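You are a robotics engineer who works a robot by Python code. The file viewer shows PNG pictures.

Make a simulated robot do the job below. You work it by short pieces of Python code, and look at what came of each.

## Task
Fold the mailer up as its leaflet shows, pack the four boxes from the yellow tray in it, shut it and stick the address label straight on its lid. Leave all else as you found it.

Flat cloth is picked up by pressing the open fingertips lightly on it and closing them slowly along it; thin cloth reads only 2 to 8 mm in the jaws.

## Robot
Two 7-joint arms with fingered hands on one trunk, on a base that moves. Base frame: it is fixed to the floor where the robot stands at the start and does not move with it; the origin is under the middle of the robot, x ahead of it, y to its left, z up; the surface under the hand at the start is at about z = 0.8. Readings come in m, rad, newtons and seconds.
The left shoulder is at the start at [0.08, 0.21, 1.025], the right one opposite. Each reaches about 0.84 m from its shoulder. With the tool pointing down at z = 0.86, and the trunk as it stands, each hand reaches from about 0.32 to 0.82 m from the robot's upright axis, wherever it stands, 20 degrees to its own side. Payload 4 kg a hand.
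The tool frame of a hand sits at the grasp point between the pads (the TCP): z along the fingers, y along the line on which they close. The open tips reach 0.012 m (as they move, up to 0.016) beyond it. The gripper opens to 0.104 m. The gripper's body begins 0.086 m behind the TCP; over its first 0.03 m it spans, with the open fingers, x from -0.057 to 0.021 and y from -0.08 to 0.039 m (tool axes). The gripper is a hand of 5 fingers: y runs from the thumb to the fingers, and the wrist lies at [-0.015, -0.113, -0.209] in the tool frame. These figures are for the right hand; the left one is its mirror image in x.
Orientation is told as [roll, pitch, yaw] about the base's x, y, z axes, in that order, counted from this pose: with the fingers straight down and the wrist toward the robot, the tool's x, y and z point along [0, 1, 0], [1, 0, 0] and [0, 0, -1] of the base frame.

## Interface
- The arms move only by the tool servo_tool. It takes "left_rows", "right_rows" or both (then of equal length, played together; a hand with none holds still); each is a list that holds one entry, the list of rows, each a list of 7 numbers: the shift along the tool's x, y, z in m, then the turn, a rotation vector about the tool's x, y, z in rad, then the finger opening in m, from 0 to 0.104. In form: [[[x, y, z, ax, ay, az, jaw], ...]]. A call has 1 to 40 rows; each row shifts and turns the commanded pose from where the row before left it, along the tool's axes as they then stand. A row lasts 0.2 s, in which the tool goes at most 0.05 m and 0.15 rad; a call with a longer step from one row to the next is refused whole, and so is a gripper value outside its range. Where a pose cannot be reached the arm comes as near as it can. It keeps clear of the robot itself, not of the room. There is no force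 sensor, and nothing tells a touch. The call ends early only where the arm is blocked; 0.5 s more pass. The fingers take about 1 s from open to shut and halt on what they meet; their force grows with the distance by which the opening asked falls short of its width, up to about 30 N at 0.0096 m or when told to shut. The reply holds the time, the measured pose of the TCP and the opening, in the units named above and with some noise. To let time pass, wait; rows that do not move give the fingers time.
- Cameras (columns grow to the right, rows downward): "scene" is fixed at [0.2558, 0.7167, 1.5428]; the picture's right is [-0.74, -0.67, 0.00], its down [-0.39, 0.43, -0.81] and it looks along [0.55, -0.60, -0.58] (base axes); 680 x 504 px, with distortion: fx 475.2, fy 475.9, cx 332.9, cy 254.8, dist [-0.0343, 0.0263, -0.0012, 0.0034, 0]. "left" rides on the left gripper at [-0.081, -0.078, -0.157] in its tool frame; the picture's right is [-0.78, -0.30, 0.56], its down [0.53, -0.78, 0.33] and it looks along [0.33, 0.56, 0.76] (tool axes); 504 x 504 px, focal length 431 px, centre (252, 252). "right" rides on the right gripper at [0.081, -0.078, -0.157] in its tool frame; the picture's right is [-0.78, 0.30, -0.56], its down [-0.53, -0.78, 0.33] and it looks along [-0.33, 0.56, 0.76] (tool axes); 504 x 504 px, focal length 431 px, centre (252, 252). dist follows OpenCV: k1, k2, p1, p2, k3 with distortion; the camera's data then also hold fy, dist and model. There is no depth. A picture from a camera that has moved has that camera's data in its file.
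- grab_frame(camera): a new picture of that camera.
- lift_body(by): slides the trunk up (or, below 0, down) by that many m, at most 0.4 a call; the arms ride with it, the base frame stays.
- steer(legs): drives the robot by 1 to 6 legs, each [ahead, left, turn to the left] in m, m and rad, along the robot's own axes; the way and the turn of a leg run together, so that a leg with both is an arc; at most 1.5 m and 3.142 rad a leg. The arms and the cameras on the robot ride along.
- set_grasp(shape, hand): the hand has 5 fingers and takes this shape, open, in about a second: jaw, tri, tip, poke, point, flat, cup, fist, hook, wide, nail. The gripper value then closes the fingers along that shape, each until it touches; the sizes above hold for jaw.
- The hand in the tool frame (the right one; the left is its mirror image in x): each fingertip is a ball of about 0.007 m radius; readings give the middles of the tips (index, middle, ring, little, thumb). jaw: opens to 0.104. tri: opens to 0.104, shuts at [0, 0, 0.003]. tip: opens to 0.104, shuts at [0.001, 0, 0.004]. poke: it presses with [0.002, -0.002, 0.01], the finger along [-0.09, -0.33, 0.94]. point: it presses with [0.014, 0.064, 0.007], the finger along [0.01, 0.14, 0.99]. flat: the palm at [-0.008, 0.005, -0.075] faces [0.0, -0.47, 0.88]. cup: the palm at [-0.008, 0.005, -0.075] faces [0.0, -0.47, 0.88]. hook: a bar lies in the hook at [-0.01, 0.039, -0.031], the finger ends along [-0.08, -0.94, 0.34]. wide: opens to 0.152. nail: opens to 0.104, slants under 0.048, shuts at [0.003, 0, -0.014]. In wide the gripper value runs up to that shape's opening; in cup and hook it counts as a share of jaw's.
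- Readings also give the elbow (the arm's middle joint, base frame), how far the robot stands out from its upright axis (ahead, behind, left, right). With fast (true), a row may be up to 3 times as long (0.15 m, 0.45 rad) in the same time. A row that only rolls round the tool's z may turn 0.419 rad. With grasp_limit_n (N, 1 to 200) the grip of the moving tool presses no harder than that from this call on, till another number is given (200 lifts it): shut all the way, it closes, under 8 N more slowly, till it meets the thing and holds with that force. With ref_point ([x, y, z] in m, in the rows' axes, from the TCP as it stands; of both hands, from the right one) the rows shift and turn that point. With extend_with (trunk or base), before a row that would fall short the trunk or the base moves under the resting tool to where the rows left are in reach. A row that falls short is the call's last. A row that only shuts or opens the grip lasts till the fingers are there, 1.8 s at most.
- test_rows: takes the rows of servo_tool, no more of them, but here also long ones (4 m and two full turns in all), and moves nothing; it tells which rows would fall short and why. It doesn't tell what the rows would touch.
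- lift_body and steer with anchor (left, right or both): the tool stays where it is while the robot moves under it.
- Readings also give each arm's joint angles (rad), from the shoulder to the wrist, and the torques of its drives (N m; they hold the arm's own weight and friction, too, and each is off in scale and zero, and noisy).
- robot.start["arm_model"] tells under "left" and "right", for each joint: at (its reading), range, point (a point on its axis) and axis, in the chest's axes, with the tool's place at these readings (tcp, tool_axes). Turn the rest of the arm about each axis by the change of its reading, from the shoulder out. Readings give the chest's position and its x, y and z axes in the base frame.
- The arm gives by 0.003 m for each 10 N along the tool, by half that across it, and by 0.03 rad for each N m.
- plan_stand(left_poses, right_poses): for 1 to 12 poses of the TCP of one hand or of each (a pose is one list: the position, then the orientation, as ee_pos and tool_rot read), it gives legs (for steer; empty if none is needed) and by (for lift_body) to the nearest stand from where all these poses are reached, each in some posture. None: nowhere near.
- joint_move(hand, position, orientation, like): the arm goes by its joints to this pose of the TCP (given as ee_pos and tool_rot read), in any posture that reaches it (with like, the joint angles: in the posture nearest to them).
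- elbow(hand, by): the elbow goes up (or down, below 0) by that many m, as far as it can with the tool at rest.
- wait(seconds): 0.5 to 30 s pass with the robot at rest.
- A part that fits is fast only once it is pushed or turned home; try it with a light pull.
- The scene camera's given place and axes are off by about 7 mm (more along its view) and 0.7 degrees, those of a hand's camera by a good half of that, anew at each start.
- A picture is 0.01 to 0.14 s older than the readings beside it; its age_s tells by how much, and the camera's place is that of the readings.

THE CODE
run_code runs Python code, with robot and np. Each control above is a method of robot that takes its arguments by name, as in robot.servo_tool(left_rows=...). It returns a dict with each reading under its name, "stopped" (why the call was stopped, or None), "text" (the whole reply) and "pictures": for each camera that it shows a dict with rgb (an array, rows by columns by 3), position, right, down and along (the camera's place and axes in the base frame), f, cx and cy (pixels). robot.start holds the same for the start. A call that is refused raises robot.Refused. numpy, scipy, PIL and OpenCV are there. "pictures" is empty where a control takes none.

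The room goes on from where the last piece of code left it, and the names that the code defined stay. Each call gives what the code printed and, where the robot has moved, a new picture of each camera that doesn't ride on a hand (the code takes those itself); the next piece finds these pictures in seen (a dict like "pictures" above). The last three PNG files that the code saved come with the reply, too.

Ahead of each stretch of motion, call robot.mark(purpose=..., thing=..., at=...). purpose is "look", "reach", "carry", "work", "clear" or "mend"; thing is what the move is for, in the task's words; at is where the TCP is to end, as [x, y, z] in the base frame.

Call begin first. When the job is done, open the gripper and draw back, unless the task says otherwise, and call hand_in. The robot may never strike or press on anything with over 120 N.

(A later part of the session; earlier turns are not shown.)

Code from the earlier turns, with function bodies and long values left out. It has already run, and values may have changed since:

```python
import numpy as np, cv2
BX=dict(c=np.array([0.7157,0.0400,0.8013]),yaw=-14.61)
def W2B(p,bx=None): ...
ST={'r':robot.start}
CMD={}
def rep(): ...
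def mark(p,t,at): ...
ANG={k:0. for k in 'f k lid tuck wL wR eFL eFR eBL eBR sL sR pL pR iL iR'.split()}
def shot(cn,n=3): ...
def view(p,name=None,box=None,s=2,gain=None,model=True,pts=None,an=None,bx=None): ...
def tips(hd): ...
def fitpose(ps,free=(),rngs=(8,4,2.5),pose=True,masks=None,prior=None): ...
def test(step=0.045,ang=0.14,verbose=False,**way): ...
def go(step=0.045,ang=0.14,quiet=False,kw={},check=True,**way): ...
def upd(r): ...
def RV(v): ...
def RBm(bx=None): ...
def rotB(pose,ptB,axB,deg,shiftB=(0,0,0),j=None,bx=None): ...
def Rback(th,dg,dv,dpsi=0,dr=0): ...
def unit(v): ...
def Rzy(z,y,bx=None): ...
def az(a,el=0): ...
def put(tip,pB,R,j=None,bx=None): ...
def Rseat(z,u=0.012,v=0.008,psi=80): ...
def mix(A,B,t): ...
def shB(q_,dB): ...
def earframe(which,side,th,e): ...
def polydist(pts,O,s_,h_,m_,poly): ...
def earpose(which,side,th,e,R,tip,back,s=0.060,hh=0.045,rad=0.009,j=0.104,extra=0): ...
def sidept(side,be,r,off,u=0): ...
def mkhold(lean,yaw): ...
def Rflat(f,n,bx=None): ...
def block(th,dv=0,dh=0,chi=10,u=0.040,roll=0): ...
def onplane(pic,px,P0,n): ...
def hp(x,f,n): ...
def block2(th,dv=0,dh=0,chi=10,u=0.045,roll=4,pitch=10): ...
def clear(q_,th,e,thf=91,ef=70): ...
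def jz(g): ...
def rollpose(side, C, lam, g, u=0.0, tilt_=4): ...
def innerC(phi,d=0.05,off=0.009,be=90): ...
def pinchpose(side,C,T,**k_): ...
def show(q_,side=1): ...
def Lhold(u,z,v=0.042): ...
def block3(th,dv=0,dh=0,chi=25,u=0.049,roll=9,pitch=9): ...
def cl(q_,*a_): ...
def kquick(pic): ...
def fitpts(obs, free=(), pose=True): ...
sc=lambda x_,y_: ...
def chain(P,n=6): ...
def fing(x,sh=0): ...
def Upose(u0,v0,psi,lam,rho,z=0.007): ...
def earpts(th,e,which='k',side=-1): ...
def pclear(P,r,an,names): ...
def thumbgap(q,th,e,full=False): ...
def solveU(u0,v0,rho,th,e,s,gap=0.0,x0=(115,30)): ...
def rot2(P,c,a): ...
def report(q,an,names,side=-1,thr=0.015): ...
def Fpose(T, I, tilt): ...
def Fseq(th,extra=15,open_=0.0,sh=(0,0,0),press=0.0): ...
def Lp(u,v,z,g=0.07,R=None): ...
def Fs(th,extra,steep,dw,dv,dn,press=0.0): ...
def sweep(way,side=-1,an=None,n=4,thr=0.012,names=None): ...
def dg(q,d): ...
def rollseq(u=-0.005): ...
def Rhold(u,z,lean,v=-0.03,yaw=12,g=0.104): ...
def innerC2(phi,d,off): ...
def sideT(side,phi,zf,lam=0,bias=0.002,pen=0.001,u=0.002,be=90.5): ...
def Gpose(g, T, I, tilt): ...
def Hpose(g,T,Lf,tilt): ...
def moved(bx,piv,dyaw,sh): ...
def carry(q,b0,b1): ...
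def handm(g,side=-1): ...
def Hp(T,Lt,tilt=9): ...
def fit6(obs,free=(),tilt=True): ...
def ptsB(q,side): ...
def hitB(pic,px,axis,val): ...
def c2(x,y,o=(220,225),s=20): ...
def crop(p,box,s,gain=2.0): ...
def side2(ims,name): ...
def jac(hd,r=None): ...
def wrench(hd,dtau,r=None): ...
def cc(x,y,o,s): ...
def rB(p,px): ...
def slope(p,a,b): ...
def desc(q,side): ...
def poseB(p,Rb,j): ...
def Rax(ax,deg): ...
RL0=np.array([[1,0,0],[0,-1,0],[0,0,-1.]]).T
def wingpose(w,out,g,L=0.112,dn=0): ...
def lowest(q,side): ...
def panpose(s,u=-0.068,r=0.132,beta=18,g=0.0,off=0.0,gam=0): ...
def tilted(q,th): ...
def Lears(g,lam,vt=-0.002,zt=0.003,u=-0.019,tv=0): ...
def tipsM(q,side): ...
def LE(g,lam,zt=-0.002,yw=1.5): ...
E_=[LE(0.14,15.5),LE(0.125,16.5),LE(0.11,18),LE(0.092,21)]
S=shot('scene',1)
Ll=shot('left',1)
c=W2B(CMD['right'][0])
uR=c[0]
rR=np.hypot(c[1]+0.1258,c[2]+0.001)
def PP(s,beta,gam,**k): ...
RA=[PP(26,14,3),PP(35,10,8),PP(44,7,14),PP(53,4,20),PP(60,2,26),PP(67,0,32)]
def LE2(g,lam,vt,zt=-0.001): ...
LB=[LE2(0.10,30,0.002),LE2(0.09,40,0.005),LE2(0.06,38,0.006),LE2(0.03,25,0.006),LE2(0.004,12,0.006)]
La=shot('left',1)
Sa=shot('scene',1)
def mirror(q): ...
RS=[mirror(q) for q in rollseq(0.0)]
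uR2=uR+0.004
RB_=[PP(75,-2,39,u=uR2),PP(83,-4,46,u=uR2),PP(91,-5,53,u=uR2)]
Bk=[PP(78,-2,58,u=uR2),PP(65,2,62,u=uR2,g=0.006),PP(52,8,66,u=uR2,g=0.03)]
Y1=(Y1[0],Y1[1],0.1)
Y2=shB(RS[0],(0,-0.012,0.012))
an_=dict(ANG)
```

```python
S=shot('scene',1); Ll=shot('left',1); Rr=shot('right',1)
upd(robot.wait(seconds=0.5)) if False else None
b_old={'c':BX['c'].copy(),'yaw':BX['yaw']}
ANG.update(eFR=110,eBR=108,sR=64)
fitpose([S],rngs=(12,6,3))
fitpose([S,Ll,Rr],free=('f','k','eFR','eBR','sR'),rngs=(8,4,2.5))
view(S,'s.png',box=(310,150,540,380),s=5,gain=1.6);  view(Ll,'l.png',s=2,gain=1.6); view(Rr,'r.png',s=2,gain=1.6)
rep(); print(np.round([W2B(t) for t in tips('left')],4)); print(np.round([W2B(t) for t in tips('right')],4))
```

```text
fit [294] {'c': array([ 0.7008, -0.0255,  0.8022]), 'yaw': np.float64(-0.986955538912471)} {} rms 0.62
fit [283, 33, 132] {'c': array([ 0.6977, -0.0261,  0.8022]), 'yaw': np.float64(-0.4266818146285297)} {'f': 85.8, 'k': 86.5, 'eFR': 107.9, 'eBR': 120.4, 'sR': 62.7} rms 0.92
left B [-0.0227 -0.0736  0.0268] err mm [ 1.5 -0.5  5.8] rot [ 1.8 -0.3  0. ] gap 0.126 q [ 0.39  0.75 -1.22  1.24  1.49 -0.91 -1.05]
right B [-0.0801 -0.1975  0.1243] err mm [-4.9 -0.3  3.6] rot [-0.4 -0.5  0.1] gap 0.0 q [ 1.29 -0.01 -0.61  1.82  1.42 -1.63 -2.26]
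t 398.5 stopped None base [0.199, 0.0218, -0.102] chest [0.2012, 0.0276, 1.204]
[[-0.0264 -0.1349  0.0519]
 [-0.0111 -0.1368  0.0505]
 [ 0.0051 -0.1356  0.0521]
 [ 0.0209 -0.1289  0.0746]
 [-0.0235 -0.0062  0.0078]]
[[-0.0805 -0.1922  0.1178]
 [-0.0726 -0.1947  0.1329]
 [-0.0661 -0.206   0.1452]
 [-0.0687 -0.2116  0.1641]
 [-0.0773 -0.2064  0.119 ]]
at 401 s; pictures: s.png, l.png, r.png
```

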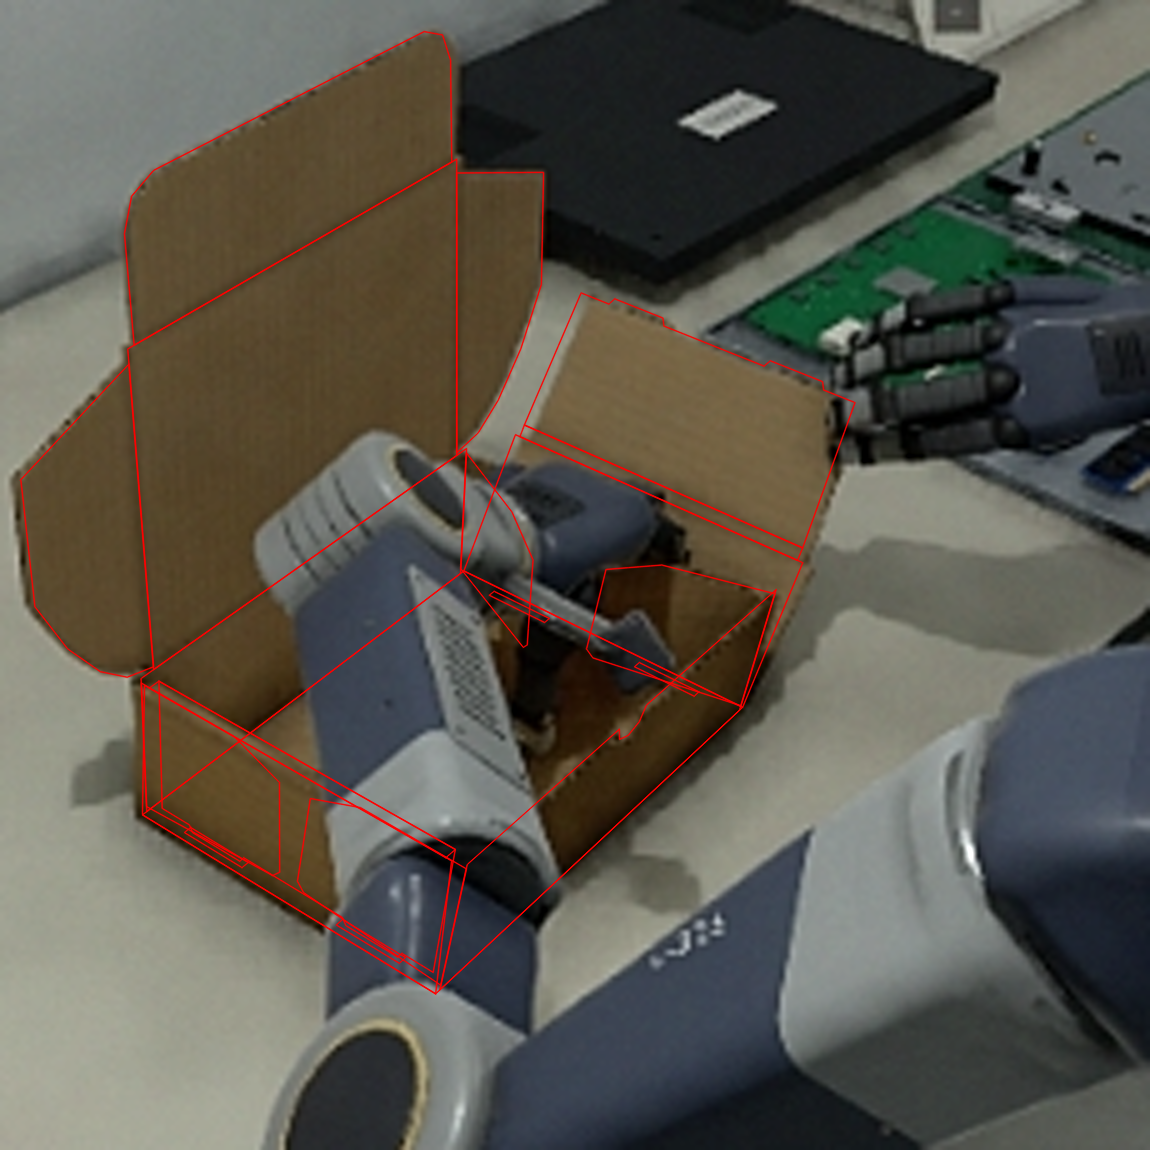

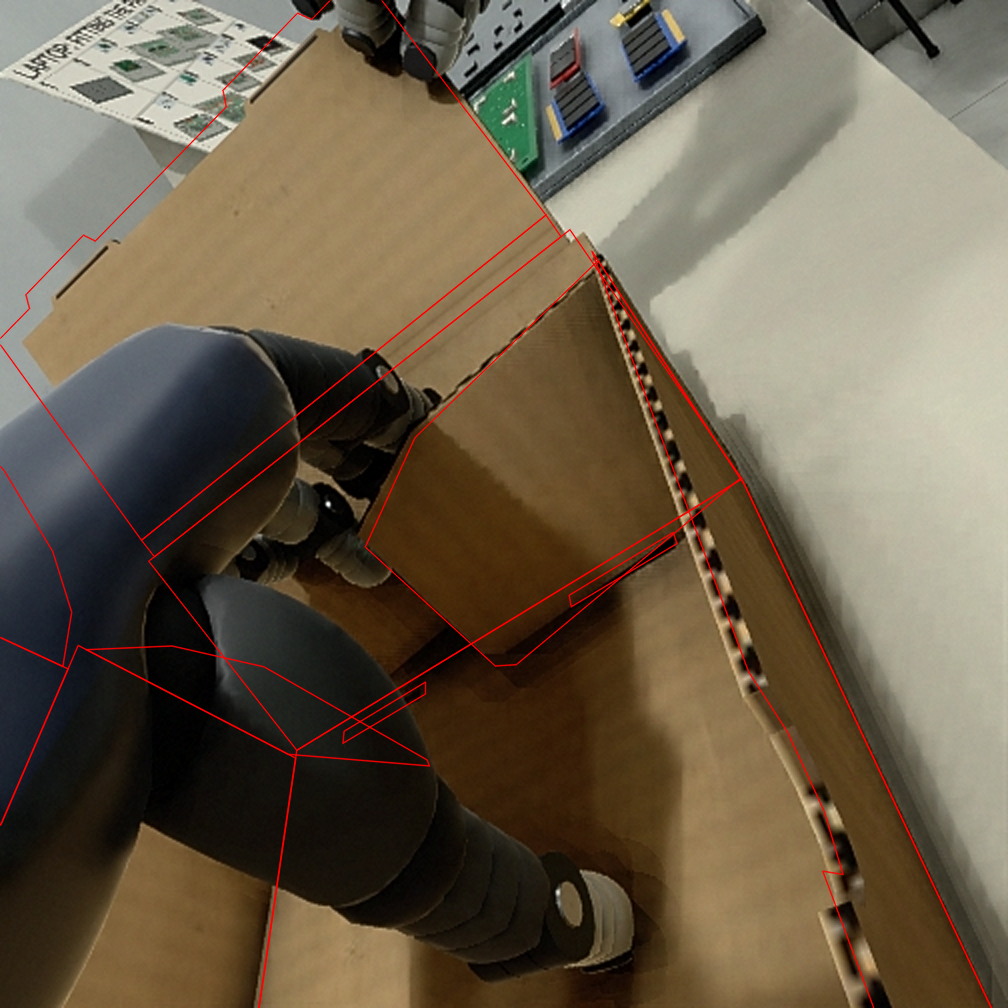

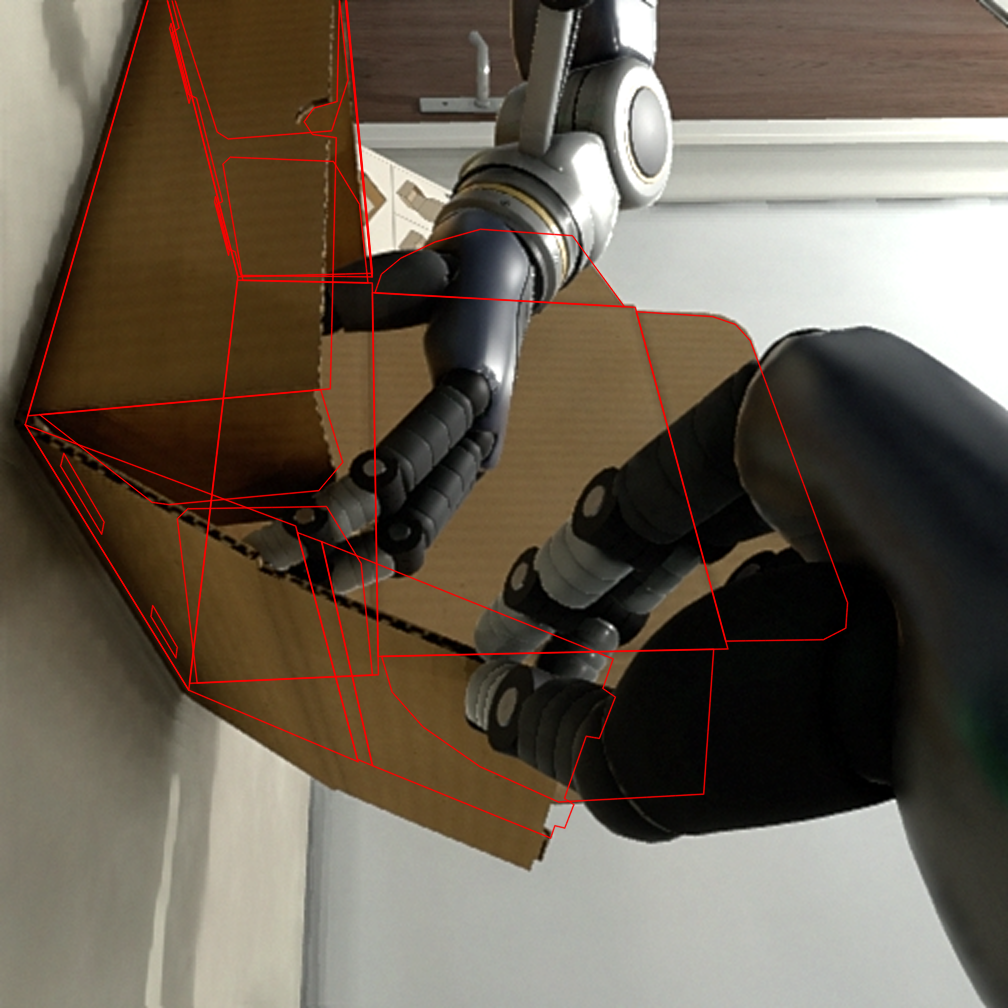

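```python
ql=tuple(CMD['left']); La1=shB(ql,(0,0,-0.008))
Q0=PP(59,2,32,u=-0.074,r=0.143,g=0.010); Q1=PP(60,1,33,u=-0.066,r=0.135,g=0.010); Q2=PP(61,1,34,u=-0.066,r=0.135,g=0.0)
RB_=[PP(69,0,40,u=-0.066,r=0.135),PP(77,-2,45,u=-0.066,r=0.135),PP(85,-4,50,u=-0.066,r=0.135),PP(92,-5,54,u=-0.066,r=0.135)]
mark("work","mailer right side wall",list(RB_[-1][0]))
go(left=[La1],right=[Q0],step=0.01,ang=0.14)
print(np.round([W2B(t) for t in tips('left')],4)); print(ST['r']['left_joint torques'])
go(right=[Q1,Q2]+RB_,step=0.02,ang=0.14)
S=shot('scene',1); Ll=shot('left',1); Rr=shot('right',1)
ANG.update(sR=90,eBR=90)
view(S,'s.png',box=(310,150,540,380),s=5,gain=1.6);  view(Ll,'l.png',s=2,gain=1.6); view(Rr,'r.png',s=2,gain=1.6)
print(np.round([W2B(t) for t in tips('left')],4)); print(np.round([W2B(t) for t in tips('right')],4))
```

```text
left B [-0.0235 -0.0737  0.0277] err mm [ 0.7 -0.6 14.7] rot [ 2.3 -0.6  0.2] gap 0.1145 q [ 0.39  0.75 -1.22  1.24  1.48 -0.9  -1.04]
right B [-0.0769 -0.1991  0.1226] err mm [-2.9  0.3  1. ] rot [ 0.  -0.1  0.4] gap 0.0099 q [ 1.29 -0.02 -0.6   1.76  1.49 -1.61 -2.22]
t 402.7 stopped None base [0.1989, 0.0218, -0.102] chest [0.1988, 0.0262, 1.2034]
[[-0.0292 -0.1263  0.0418]
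 [-0.0112 -0.1249  0.0408]
 [ 0.0045 -0.1239  0.0451]
 [ 0.0202 -0.115   0.0593]
 [-0.0245 -0.0175  0.0086]]
[2.22, 1.17, -3.61, -5.09, -2.44, 0.07, -0.61]
left B [-0.0219 -0.0698  0.0281] err mm [ 2.4  3.3 15.1] rot [ 2.8 -0.5 -0.1] gap 0.0917 q [ 0.39  0.76 -1.22  1.24  1.48 -0.92 -1.04]
right B [-0.0667 -0.1209  0.1358] err mm [-0.7  0.2  1.9] rot [-0.2  0.1  0. ] gap 0.0027 q [ 0.95  0.37 -0.89  1.98  1.05 -1.57 -1.58]
t 405.1 stopped None base [0.1989, 0.0217, -0.102] chest [0.1992, 0.0273, 1.2052]
[[-0.0269 -0.1215  0.0404]
 [-0.0103 -0.1202  0.0408]
 [ 0.0069 -0.1188  0.0451]
 [ 0.0202 -0.1134  0.0604]
 [-0.0238 -0.0195  0.0088]]
[[-0.0699 -0.1183  0.1306]
 [-0.0557 -0.1168  0.1401]
 [-0.0433 -0.1165  0.1511]
 [-0.0394 -0.1175  0.1702]
 [-0.0632 -0.1325  0.1342]]
at 405 s; pictures: scene, s.png, l.png, r.png
```

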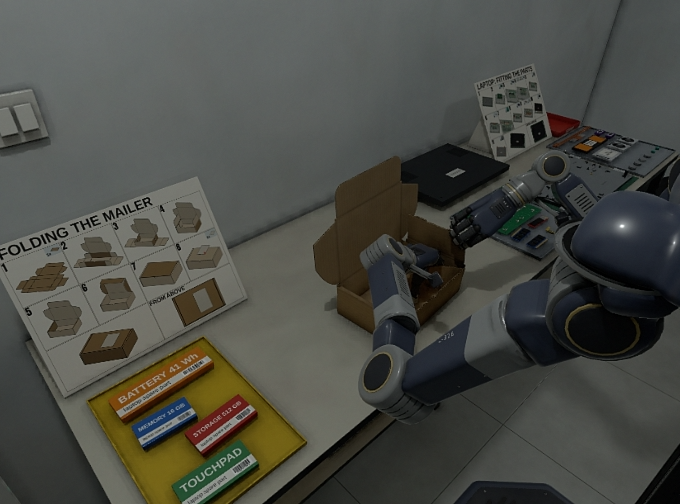

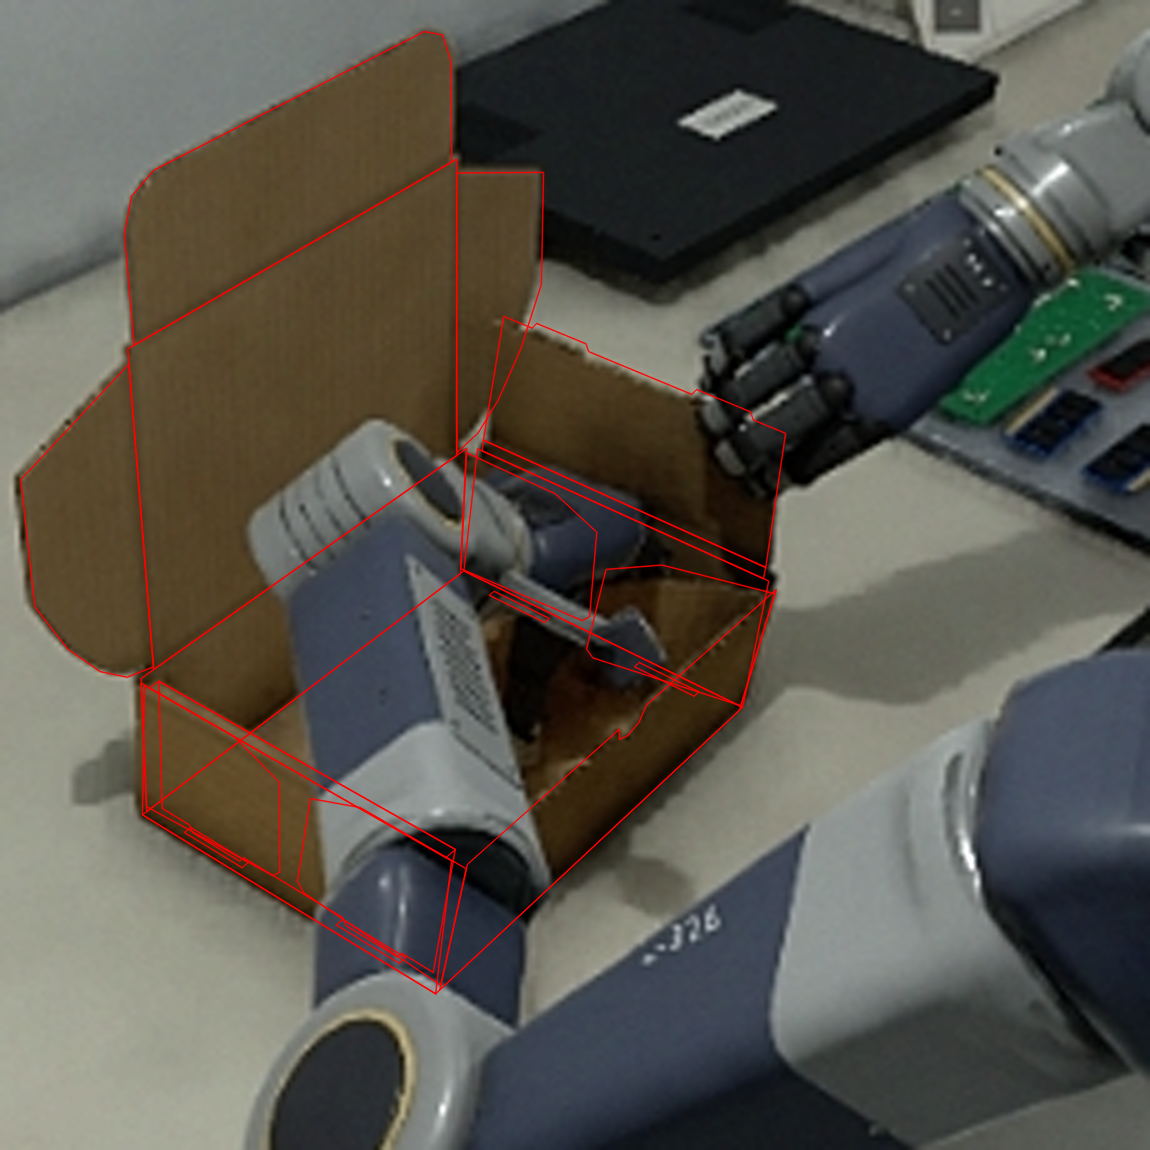

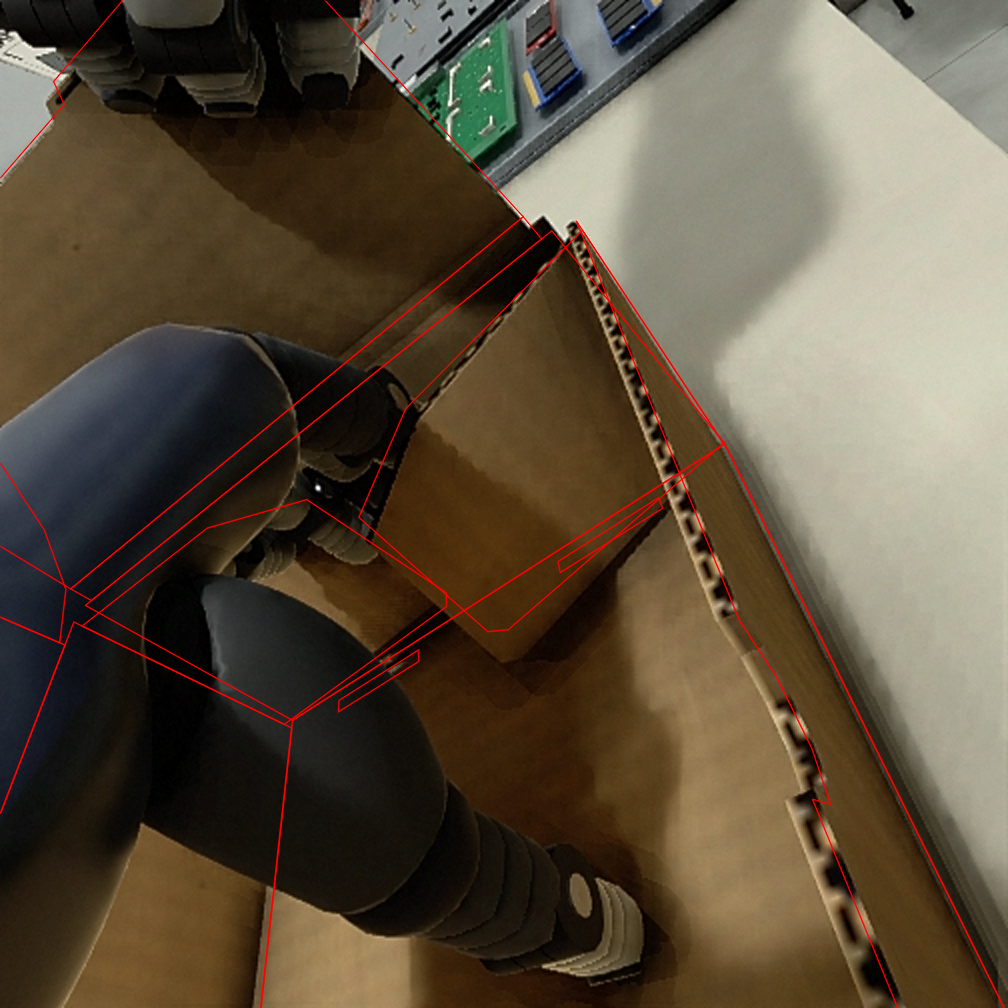

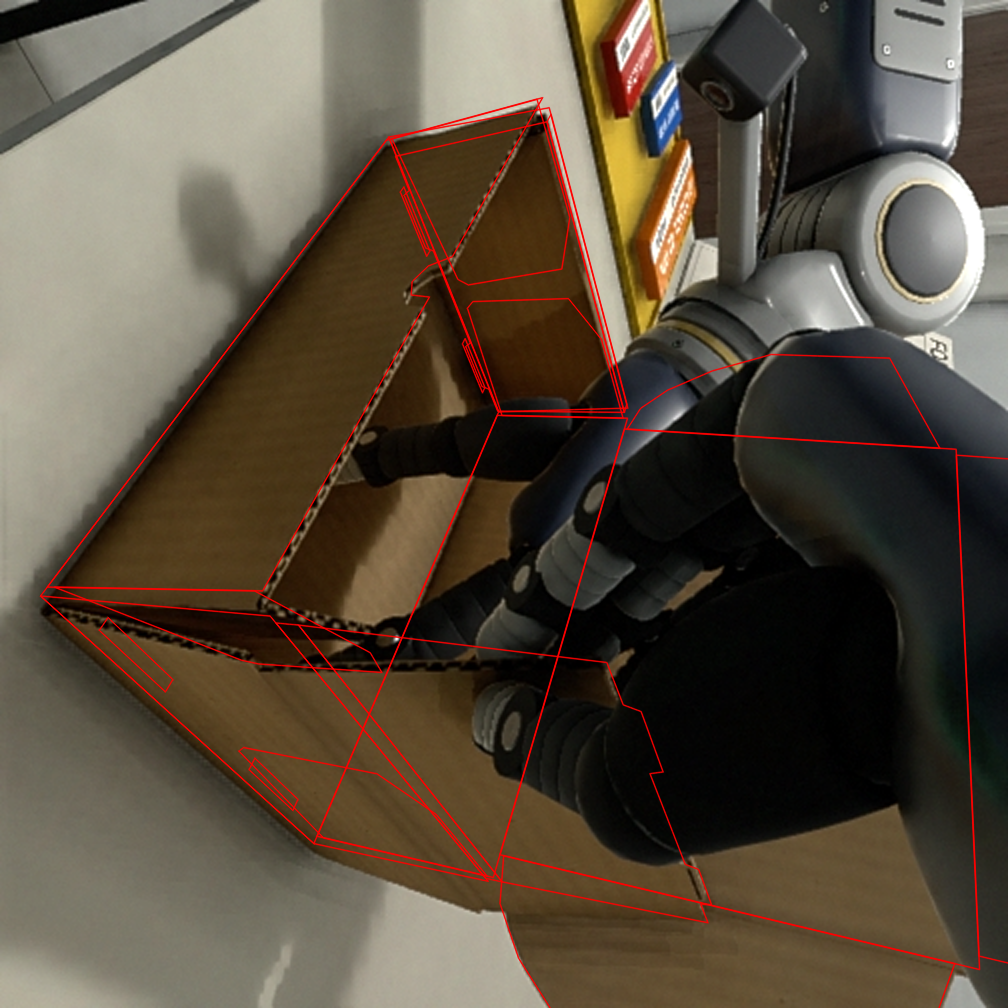

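```python
def LE3(g,lam,vt=-0.021,zt=-0.004): return Lears(g,lam,vt=vt,zt=zt,u=-0.0245)
print(tipsM(tuple(CMD['left']),1))
LB=[LE3(0.088,30),LE3(0.08,40),LE3(0.055,44)]
RB_=[PP(93,-5,55,u=-0.066,r=0.135),PP(95,-5,56,u=-0.066,r=0.135),PP(100,-5,58,u=-0.066,r=0.1345)]
go(left=LB,right=RB_,step=0.008,ang=0.07)
S=shot('scene',1); Ll=shot('left',1); Rr=shot('right',1)
ANG.update(sR=90,eBR=90,eFR=90,pR=10,iR=10)
view(S,'s.png',box=(310,150,540,380),s=5,gain=1.6);  view(Ll,'l.png',s=2,gain=1.6); view(Rr,'r.png',s=2,gain=1.6)
print(np.round([W2B(t) for t in tips('left')],4)); print(np.round([W2B(t) for t in tips('right')],4))
```

```text
[[-0.0292 -0.1245  0.0274]
 [-0.0122 -0.1245  0.0265]
 [ 0.0048 -0.1227  0.0302]
 [ 0.0196 -0.1141  0.0463]
 [-0.0252 -0.0242 -0.01  ]]
PROBLEM stopped in row 8 (left hand): the arm was blocked; the commanded pose is now the measured one ['stopped in row 8 (left hand): the arm was blocked; the commanded pose is now the measured one']
left B [-0.0219 -0.0494  0.0561] err mm [ 2.6 -7.4 30.8] rot [-0.2 -2.3 -0.6] gap 0.0548 q [ 0.5   0.54 -1.    1.15  1.89 -1.09 -1.64]
right B [-0.0671 -0.1032  0.134 ] err mm [-1.1 -0.7  2.5] rot [ 0.6 -0.7  0.6] gap 0.0011 q [ 0.83  0.47 -0.94  2.02  0.92 -1.6  -1.4 ]
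t 408.2 stopped stopped in row 8 (left hand): the arm was blocked; the commanded pose is now the measured one base [0.199, 0.0218, -0.102] chest [0.2035, 0.0246, 1.2035]
Traceback (most recent call last):
  File "code205", line 5, in <module>
    go(left=LB,right=RB_,step=0.008,ang=0.07)
    ~~^^^^^^^^^^^^^^^^^^^^^^^^^^^^^^^^^^^^^^^
  File "code24", line 16, in go
    print('PROBLEM',r['stopped'],odd);rep();sync(list(rows));raise RuntimeError('stopped')
                                                             ^^^^^^^^^^^^^^^^^^^^^^^^^^^^^
RuntimeError: stopped
at 408 s; pictures: scene
```

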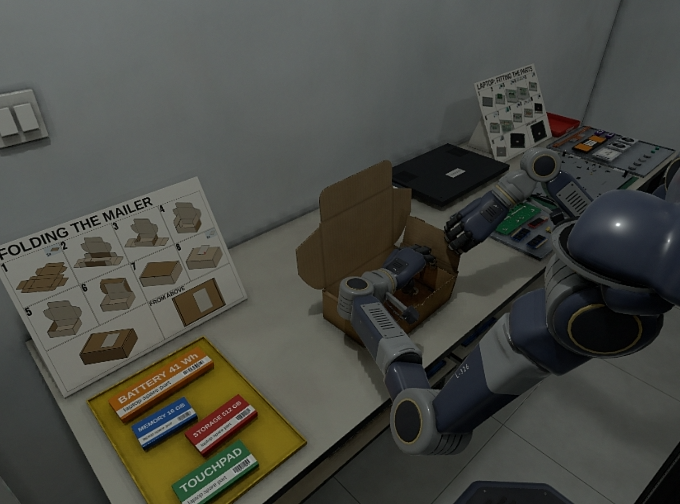

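```python
S=shot('scene',1); Ll=shot('left',1); Rr=shot('right',1)
print(ST['r']['left_joint torques'],ST['r']['right_joint torques'])
BX.update(moved(BX,(0,0,0),-2,(0.005,0.035,0))); ANG.update(sR=70,eBR=90,eFR=90,pR=10,iR=10)
fitpose([S],rngs=(14,8,4))
view(S,'s.png',box=(280,150,540,380),s=4,gain=1.6);  view(Ll,'l.png',s=2,gain=1.6); view(Rr,'r.png',s=2,gain=1.6)
print(np.round([W2B(t) for t in tips('left')],4)); print(np.round([W2B(t) for t in tips('right')],4))
```

```text
[0.42, 7.35, 1.92, 5.84, 1.32, 0.0, -0.11] [0.29, 6.91, 1.99, 3.97, 0.42, 0.87, 0.0]
fit [338] {'c': array([0.7063, 0.0116, 0.8022]), 'yaw': np.float64(-3.4338620232557684)} {} rms 0.74
[[-0.0306 -0.1162  0.077 ]
 [-0.0139 -0.1161  0.0778]
 [ 0.0006 -0.1124  0.082 ]
 [ 0.0173 -0.1048  0.0929]
 [-0.0252 -0.0659  0.0299]]
[[-0.0716 -0.1418  0.1275]
 [-0.057  -0.1396  0.1371]
 [-0.0457 -0.1397  0.15  ]
 [-0.0383 -0.1362  0.1669]
 [-0.067  -0.1555  0.1303]]
at 408 s; pictures: s.png, l.png, r.png
```

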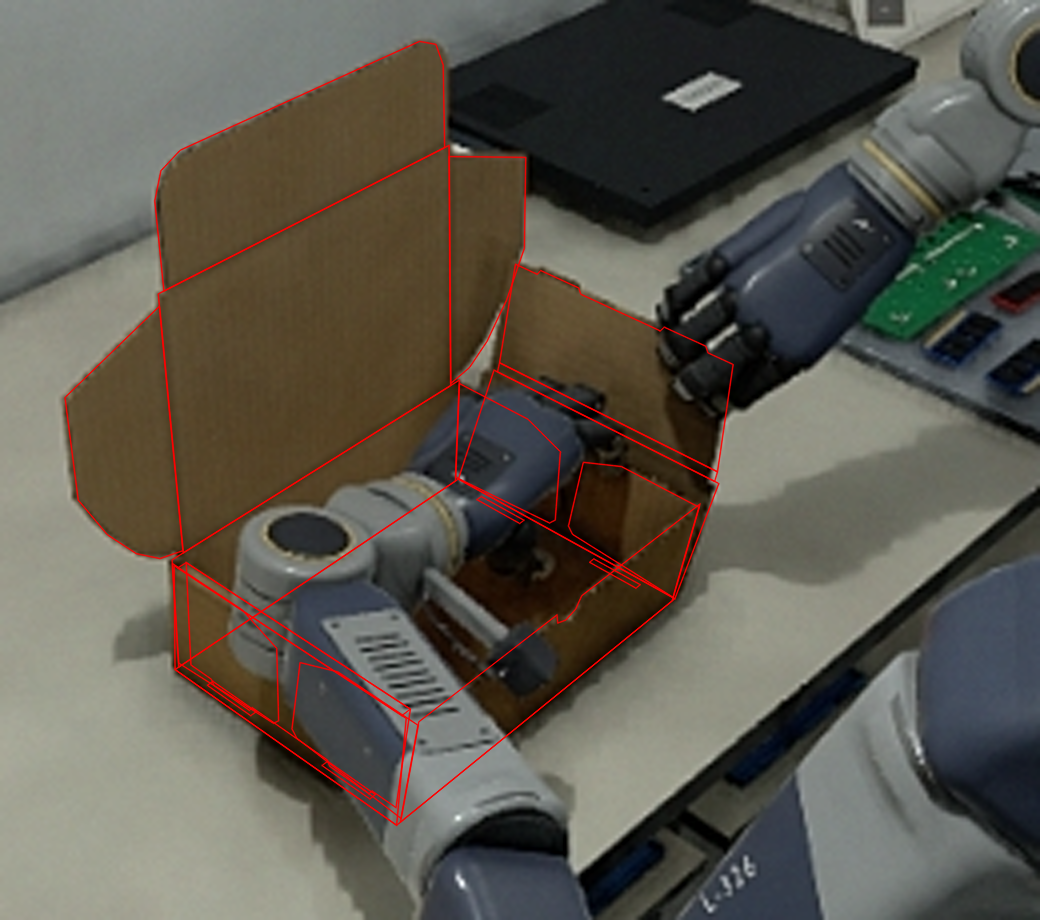

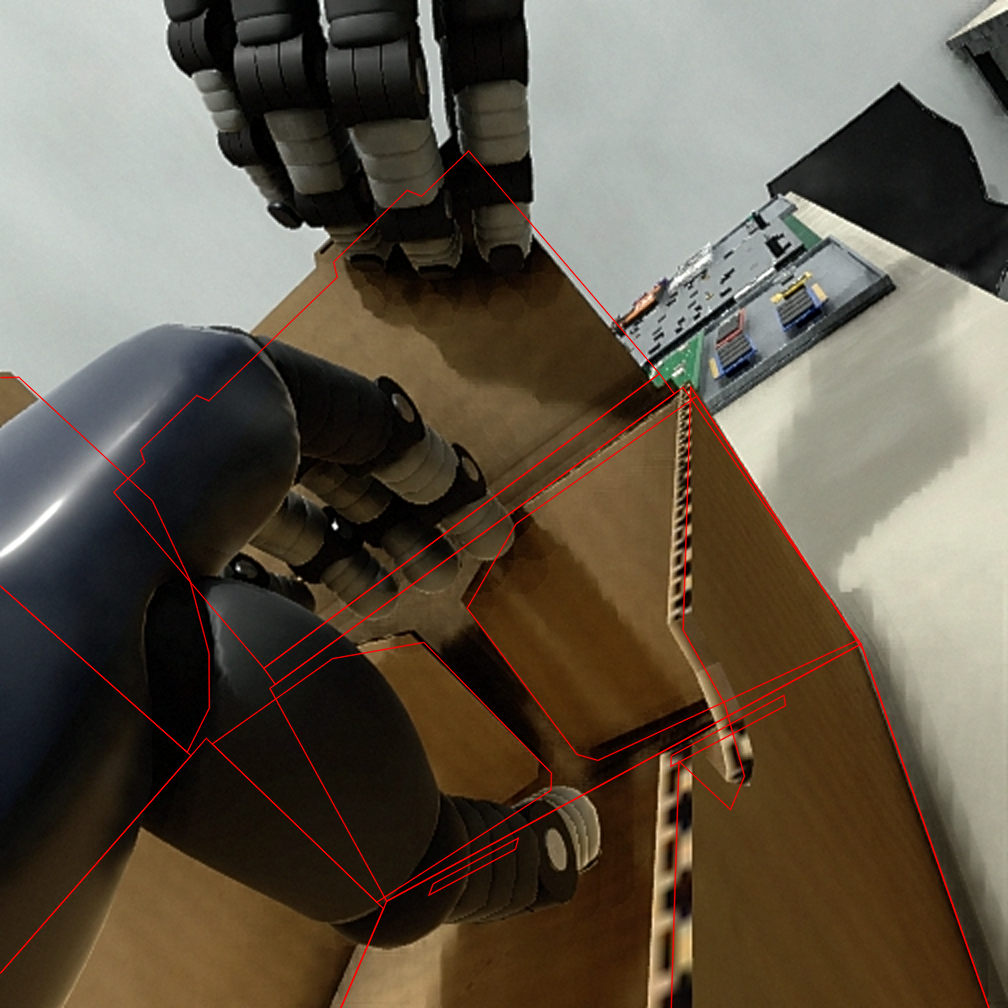

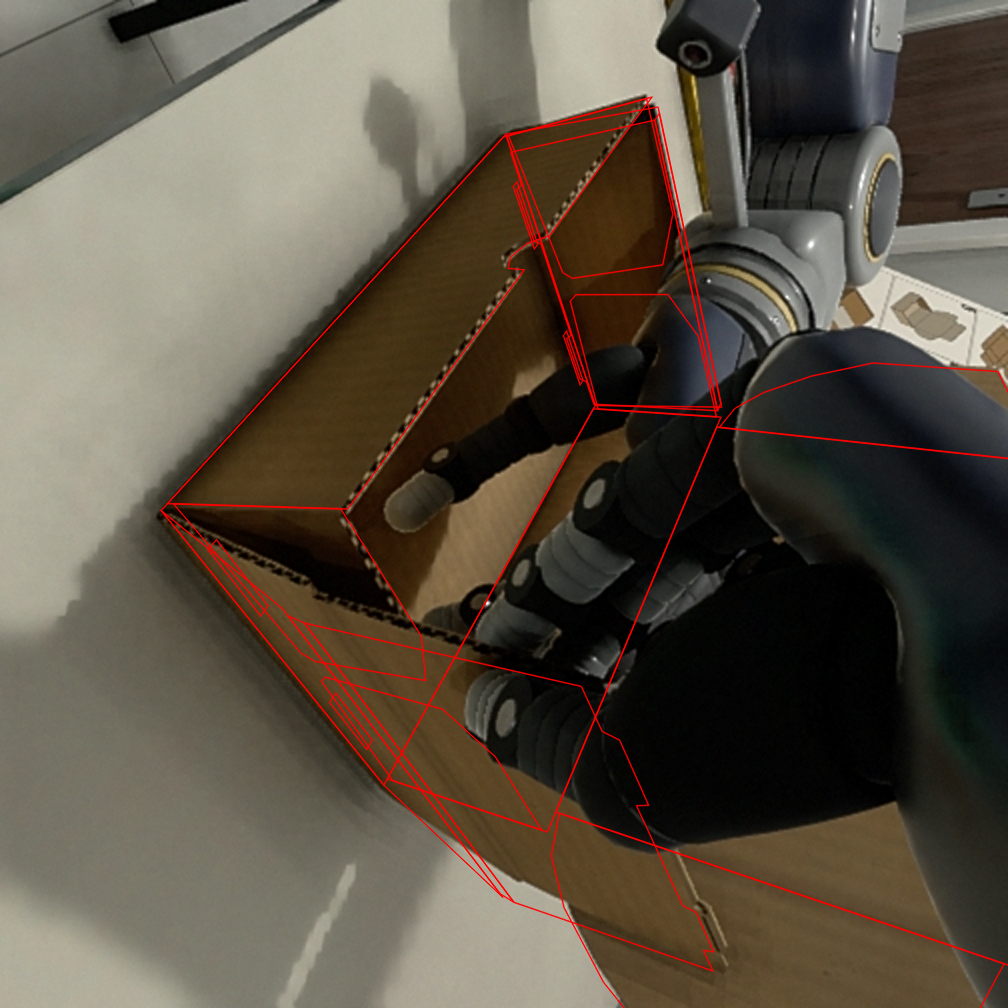

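```python
ANG.update(sR=75,pR=5,iR=5,eFR=88,eBR=88)
fitpose([S,Ll,Rr],free=('f','k','sR','iR'),rngs=(8,4,2.5))
print(np.round([W2B(t) for t in tips('left')],4)); print(np.round([W2B(t) for t in tips('right')],4))
c=W2B(CMD['right'][0]); print(c,np.hypot(c[1]+0.1258,c[2]+0.001),np.degrees(np.arctan2(c[2]+0.001,-c[1]-0.1258)))
ql=tuple(CMD['left']); print(desc(ql,1))
def Lplant(u,v,z,lam=8,g=0.004,tv=-4):
    Rb=Rax((1,0,0),-lam)@Rax((0,1,0),tv)@RL0
    return poseB(np.array([u,v,z])-Rb@np.array([0.004,0.0,0.004]),Rb,g)
N1=shB(ql,(0,0.012,0.022)); N1=rotB(N1,W2B(N1[0]),(1,0,0),8,j=0.045)
N2=Lplant(-0.012,0.0,0.05,lam=20,g=0.015); N3=Lplant(-0.012,0.022,0.02); N4=Lplant(-0.012,0.022,0.0)
for q in (N1,N2,N3,N4): print(desc(q,1),np.round(W2B(q[0]+q[1]@np.array([0.015,-0.113,-0.209])),3)); print(report(q,ANG,['eFR','eBR','f','k','lid','sL','iL','wL'],side=1,thr=0.02))
test(left=[N1,N2,N3,N4],verbose=True)
view(Rr,'r.png',s=2,gain=1.6)
```

```text
fit [300, 36, 109] {'c': array([0.7063, 0.01  , 0.8022]), 'yaw': np.float64(-2.9943000203800842)} {'f': 84.9, 'k': 86.5, 'sR': 76.8, 'iR': 4.1} rms 0.78
[[-0.0316 -0.1144  0.077 ]
 [-0.0149 -0.1144  0.0778]
 [-0.0004 -0.1108  0.082 ]
 [ 0.0164 -0.1033  0.0929]
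 [-0.0258 -0.0641  0.0299]]
[[-0.0728 -0.1396  0.1275]
 [-0.0582 -0.1376  0.1371]
 [-0.0469 -0.1378  0.15  ]
 [-0.0395 -0.1343  0.1669]
 [-0.0683 -0.1533  0.1303]]
[-0.0691 -0.1426  0.134 ] 0.13603920594613786 82.91347618621865
tcp [-0.026 -0.087  0.056] lam 44 gap 0.055 mid [-0.114   0.0777] th [-0.0635  0.0292]
tcp [-0.026 -0.075  0.078] lam 36 gap 0.045 mid [-0.1007  0.0927] th [-0.052   0.0577] [-0.022  0.14   0.181]
i[eFR:19@0]
tcp [-0.016  0.001  0.053] lam 20 gap 0.015 mid [-0.0135  0.0554] th [0.0148 0.0454] [-0.016  0.179  0.212]

tcp [-0.016  0.023  0.024] lam 8 gap 0.004 mid [0.0132 0.0217] th [0.032  0.0193] [-0.016  0.164  0.215]
i[tab:15] m[tab:15] t[tab:14]
tcp [-0.016  0.023  0.004] lam 8 gap 0.004 mid [0.0132 0.0017] th [ 0.032  -0.0007] [-0.016  0.164  0.195]
i[tab:-5] m[tab:-5] r[tab:1] l[tab:19] t[tab:-6]
7 rows: every row is in reach
at 408 s; pictures: scene, r.png
```

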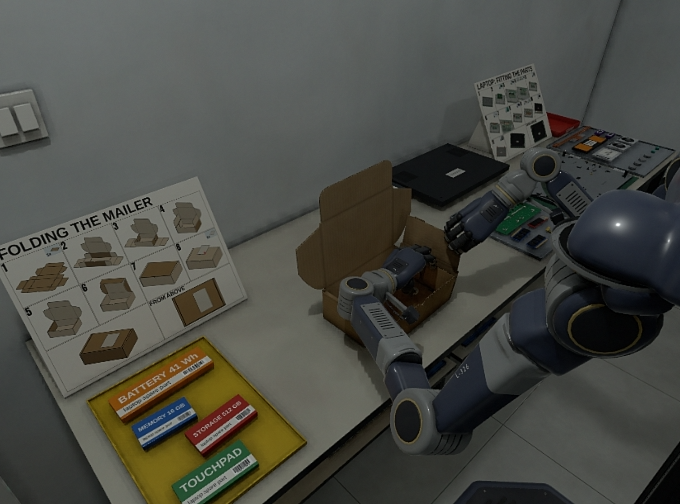

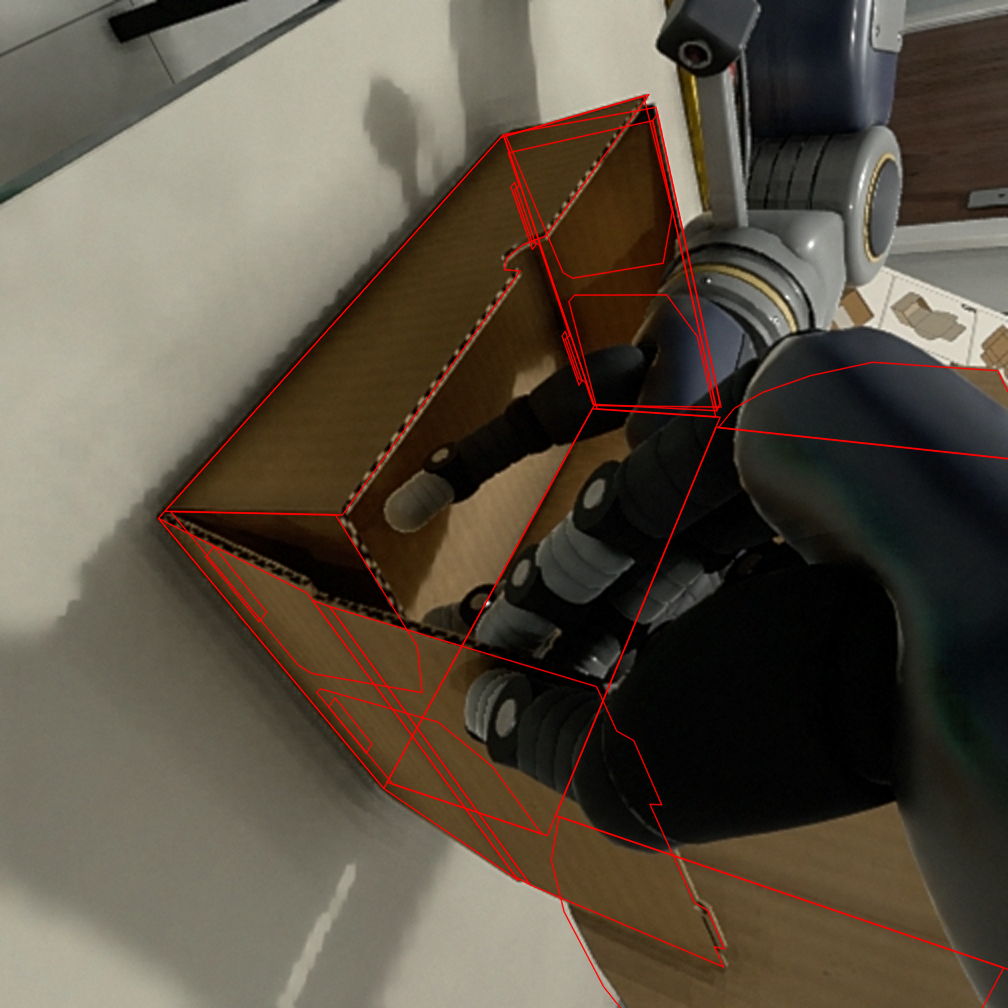

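```python
N3=Lplant(-0.012,0.03,0.02); N4=Lplant(-0.012,0.03,-0.001)
mark("mend","mailer floor",list(N4[0]))
go(left=[N1,N2,N3,N4],step=[0.03,0.045,0.04,0.014],ang=0.14)
S=shot('scene',1); Ll=shot('left',1); Rr=shot('right',1)
print(ST['r']['left_joint torques'])
fitpose([S],rngs=(14,8,4))
fitpose([S,Ll,Rr],free=('f','k','sR','iR'),rngs=(8,4,2.5))
view(S,'s.png',box=(280,150,540,380),s=4,gain=1.6);  view(Ll,'l.png',s=2,gain=1.6); view(Rr,'r.png',s=2,gain=1.6)
print(np.round([W2B(t) for t in tips('left')],4)); print(np.round([W2B(t) for t in tips('right')],4))
c=W2B(CMD['right'][0]); print(c,np.hypot(c[1]+0.1258,c[2]+0.001),np.degrees(np.arctan2(c[2]+0.001,-c[1]-0.1258)))
```

```text
left B [-0.0159  0.031   0.0111] err mm [0.3 0.5 8.4] rot [-0.7 -0.1  0.3] gap 0.007 q [ 0.71  0.74 -1.24  1.33  1.39 -1.19 -1.21]
right B [-0.0695 -0.1434  0.1329] err mm [-0.4 -0.8 -1.1] rot [-0.  -0.  -0.1] gap 0.0 q [ 0.83  0.46 -0.94  2.01  0.92 -1.6  -1.4 ]
t 410.3 stopped None base [0.1989, 0.0218, -0.102] chest [0.2025, 0.0249, 1.2038]
[0.65, 5.27, -1.16, -0.81, -1.55, -0.11, -0.43]
fit [332] {'c': array([0.7056, 0.0073, 0.8022]), 'yaw': np.float64(-3.3636496856953393)} {} rms 0.71
fit [304, 90, 93] {'c': array([0.7049, 0.0056, 0.8022]), 'yaw': np.float64(-2.96417236776149)} {'f': 85.6, 'k': 86.3, 'sR': 78.0, 'iR': 5.6} rms 0.86
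[[-0.019   0.0303  0.0096]
 [-0.0034  0.0277  0.0108]
 [ 0.013   0.0259  0.0141]
 [ 0.0257  0.0261  0.0284]
 [-0.0141  0.0373  0.0116]]
[[-0.0723 -0.1363  0.1255]
 [-0.0583 -0.1345  0.1358]
 [-0.0462 -0.1342  0.1489]
 [-0.0388 -0.1323  0.166 ]
 [-0.0665 -0.1504  0.1314]]
[-0.0681 -0.1382  0.134 ] 0.1355639628299389 84.77192971143549
at 410 s; pictures: scene, s.png, l.png, r.png
```

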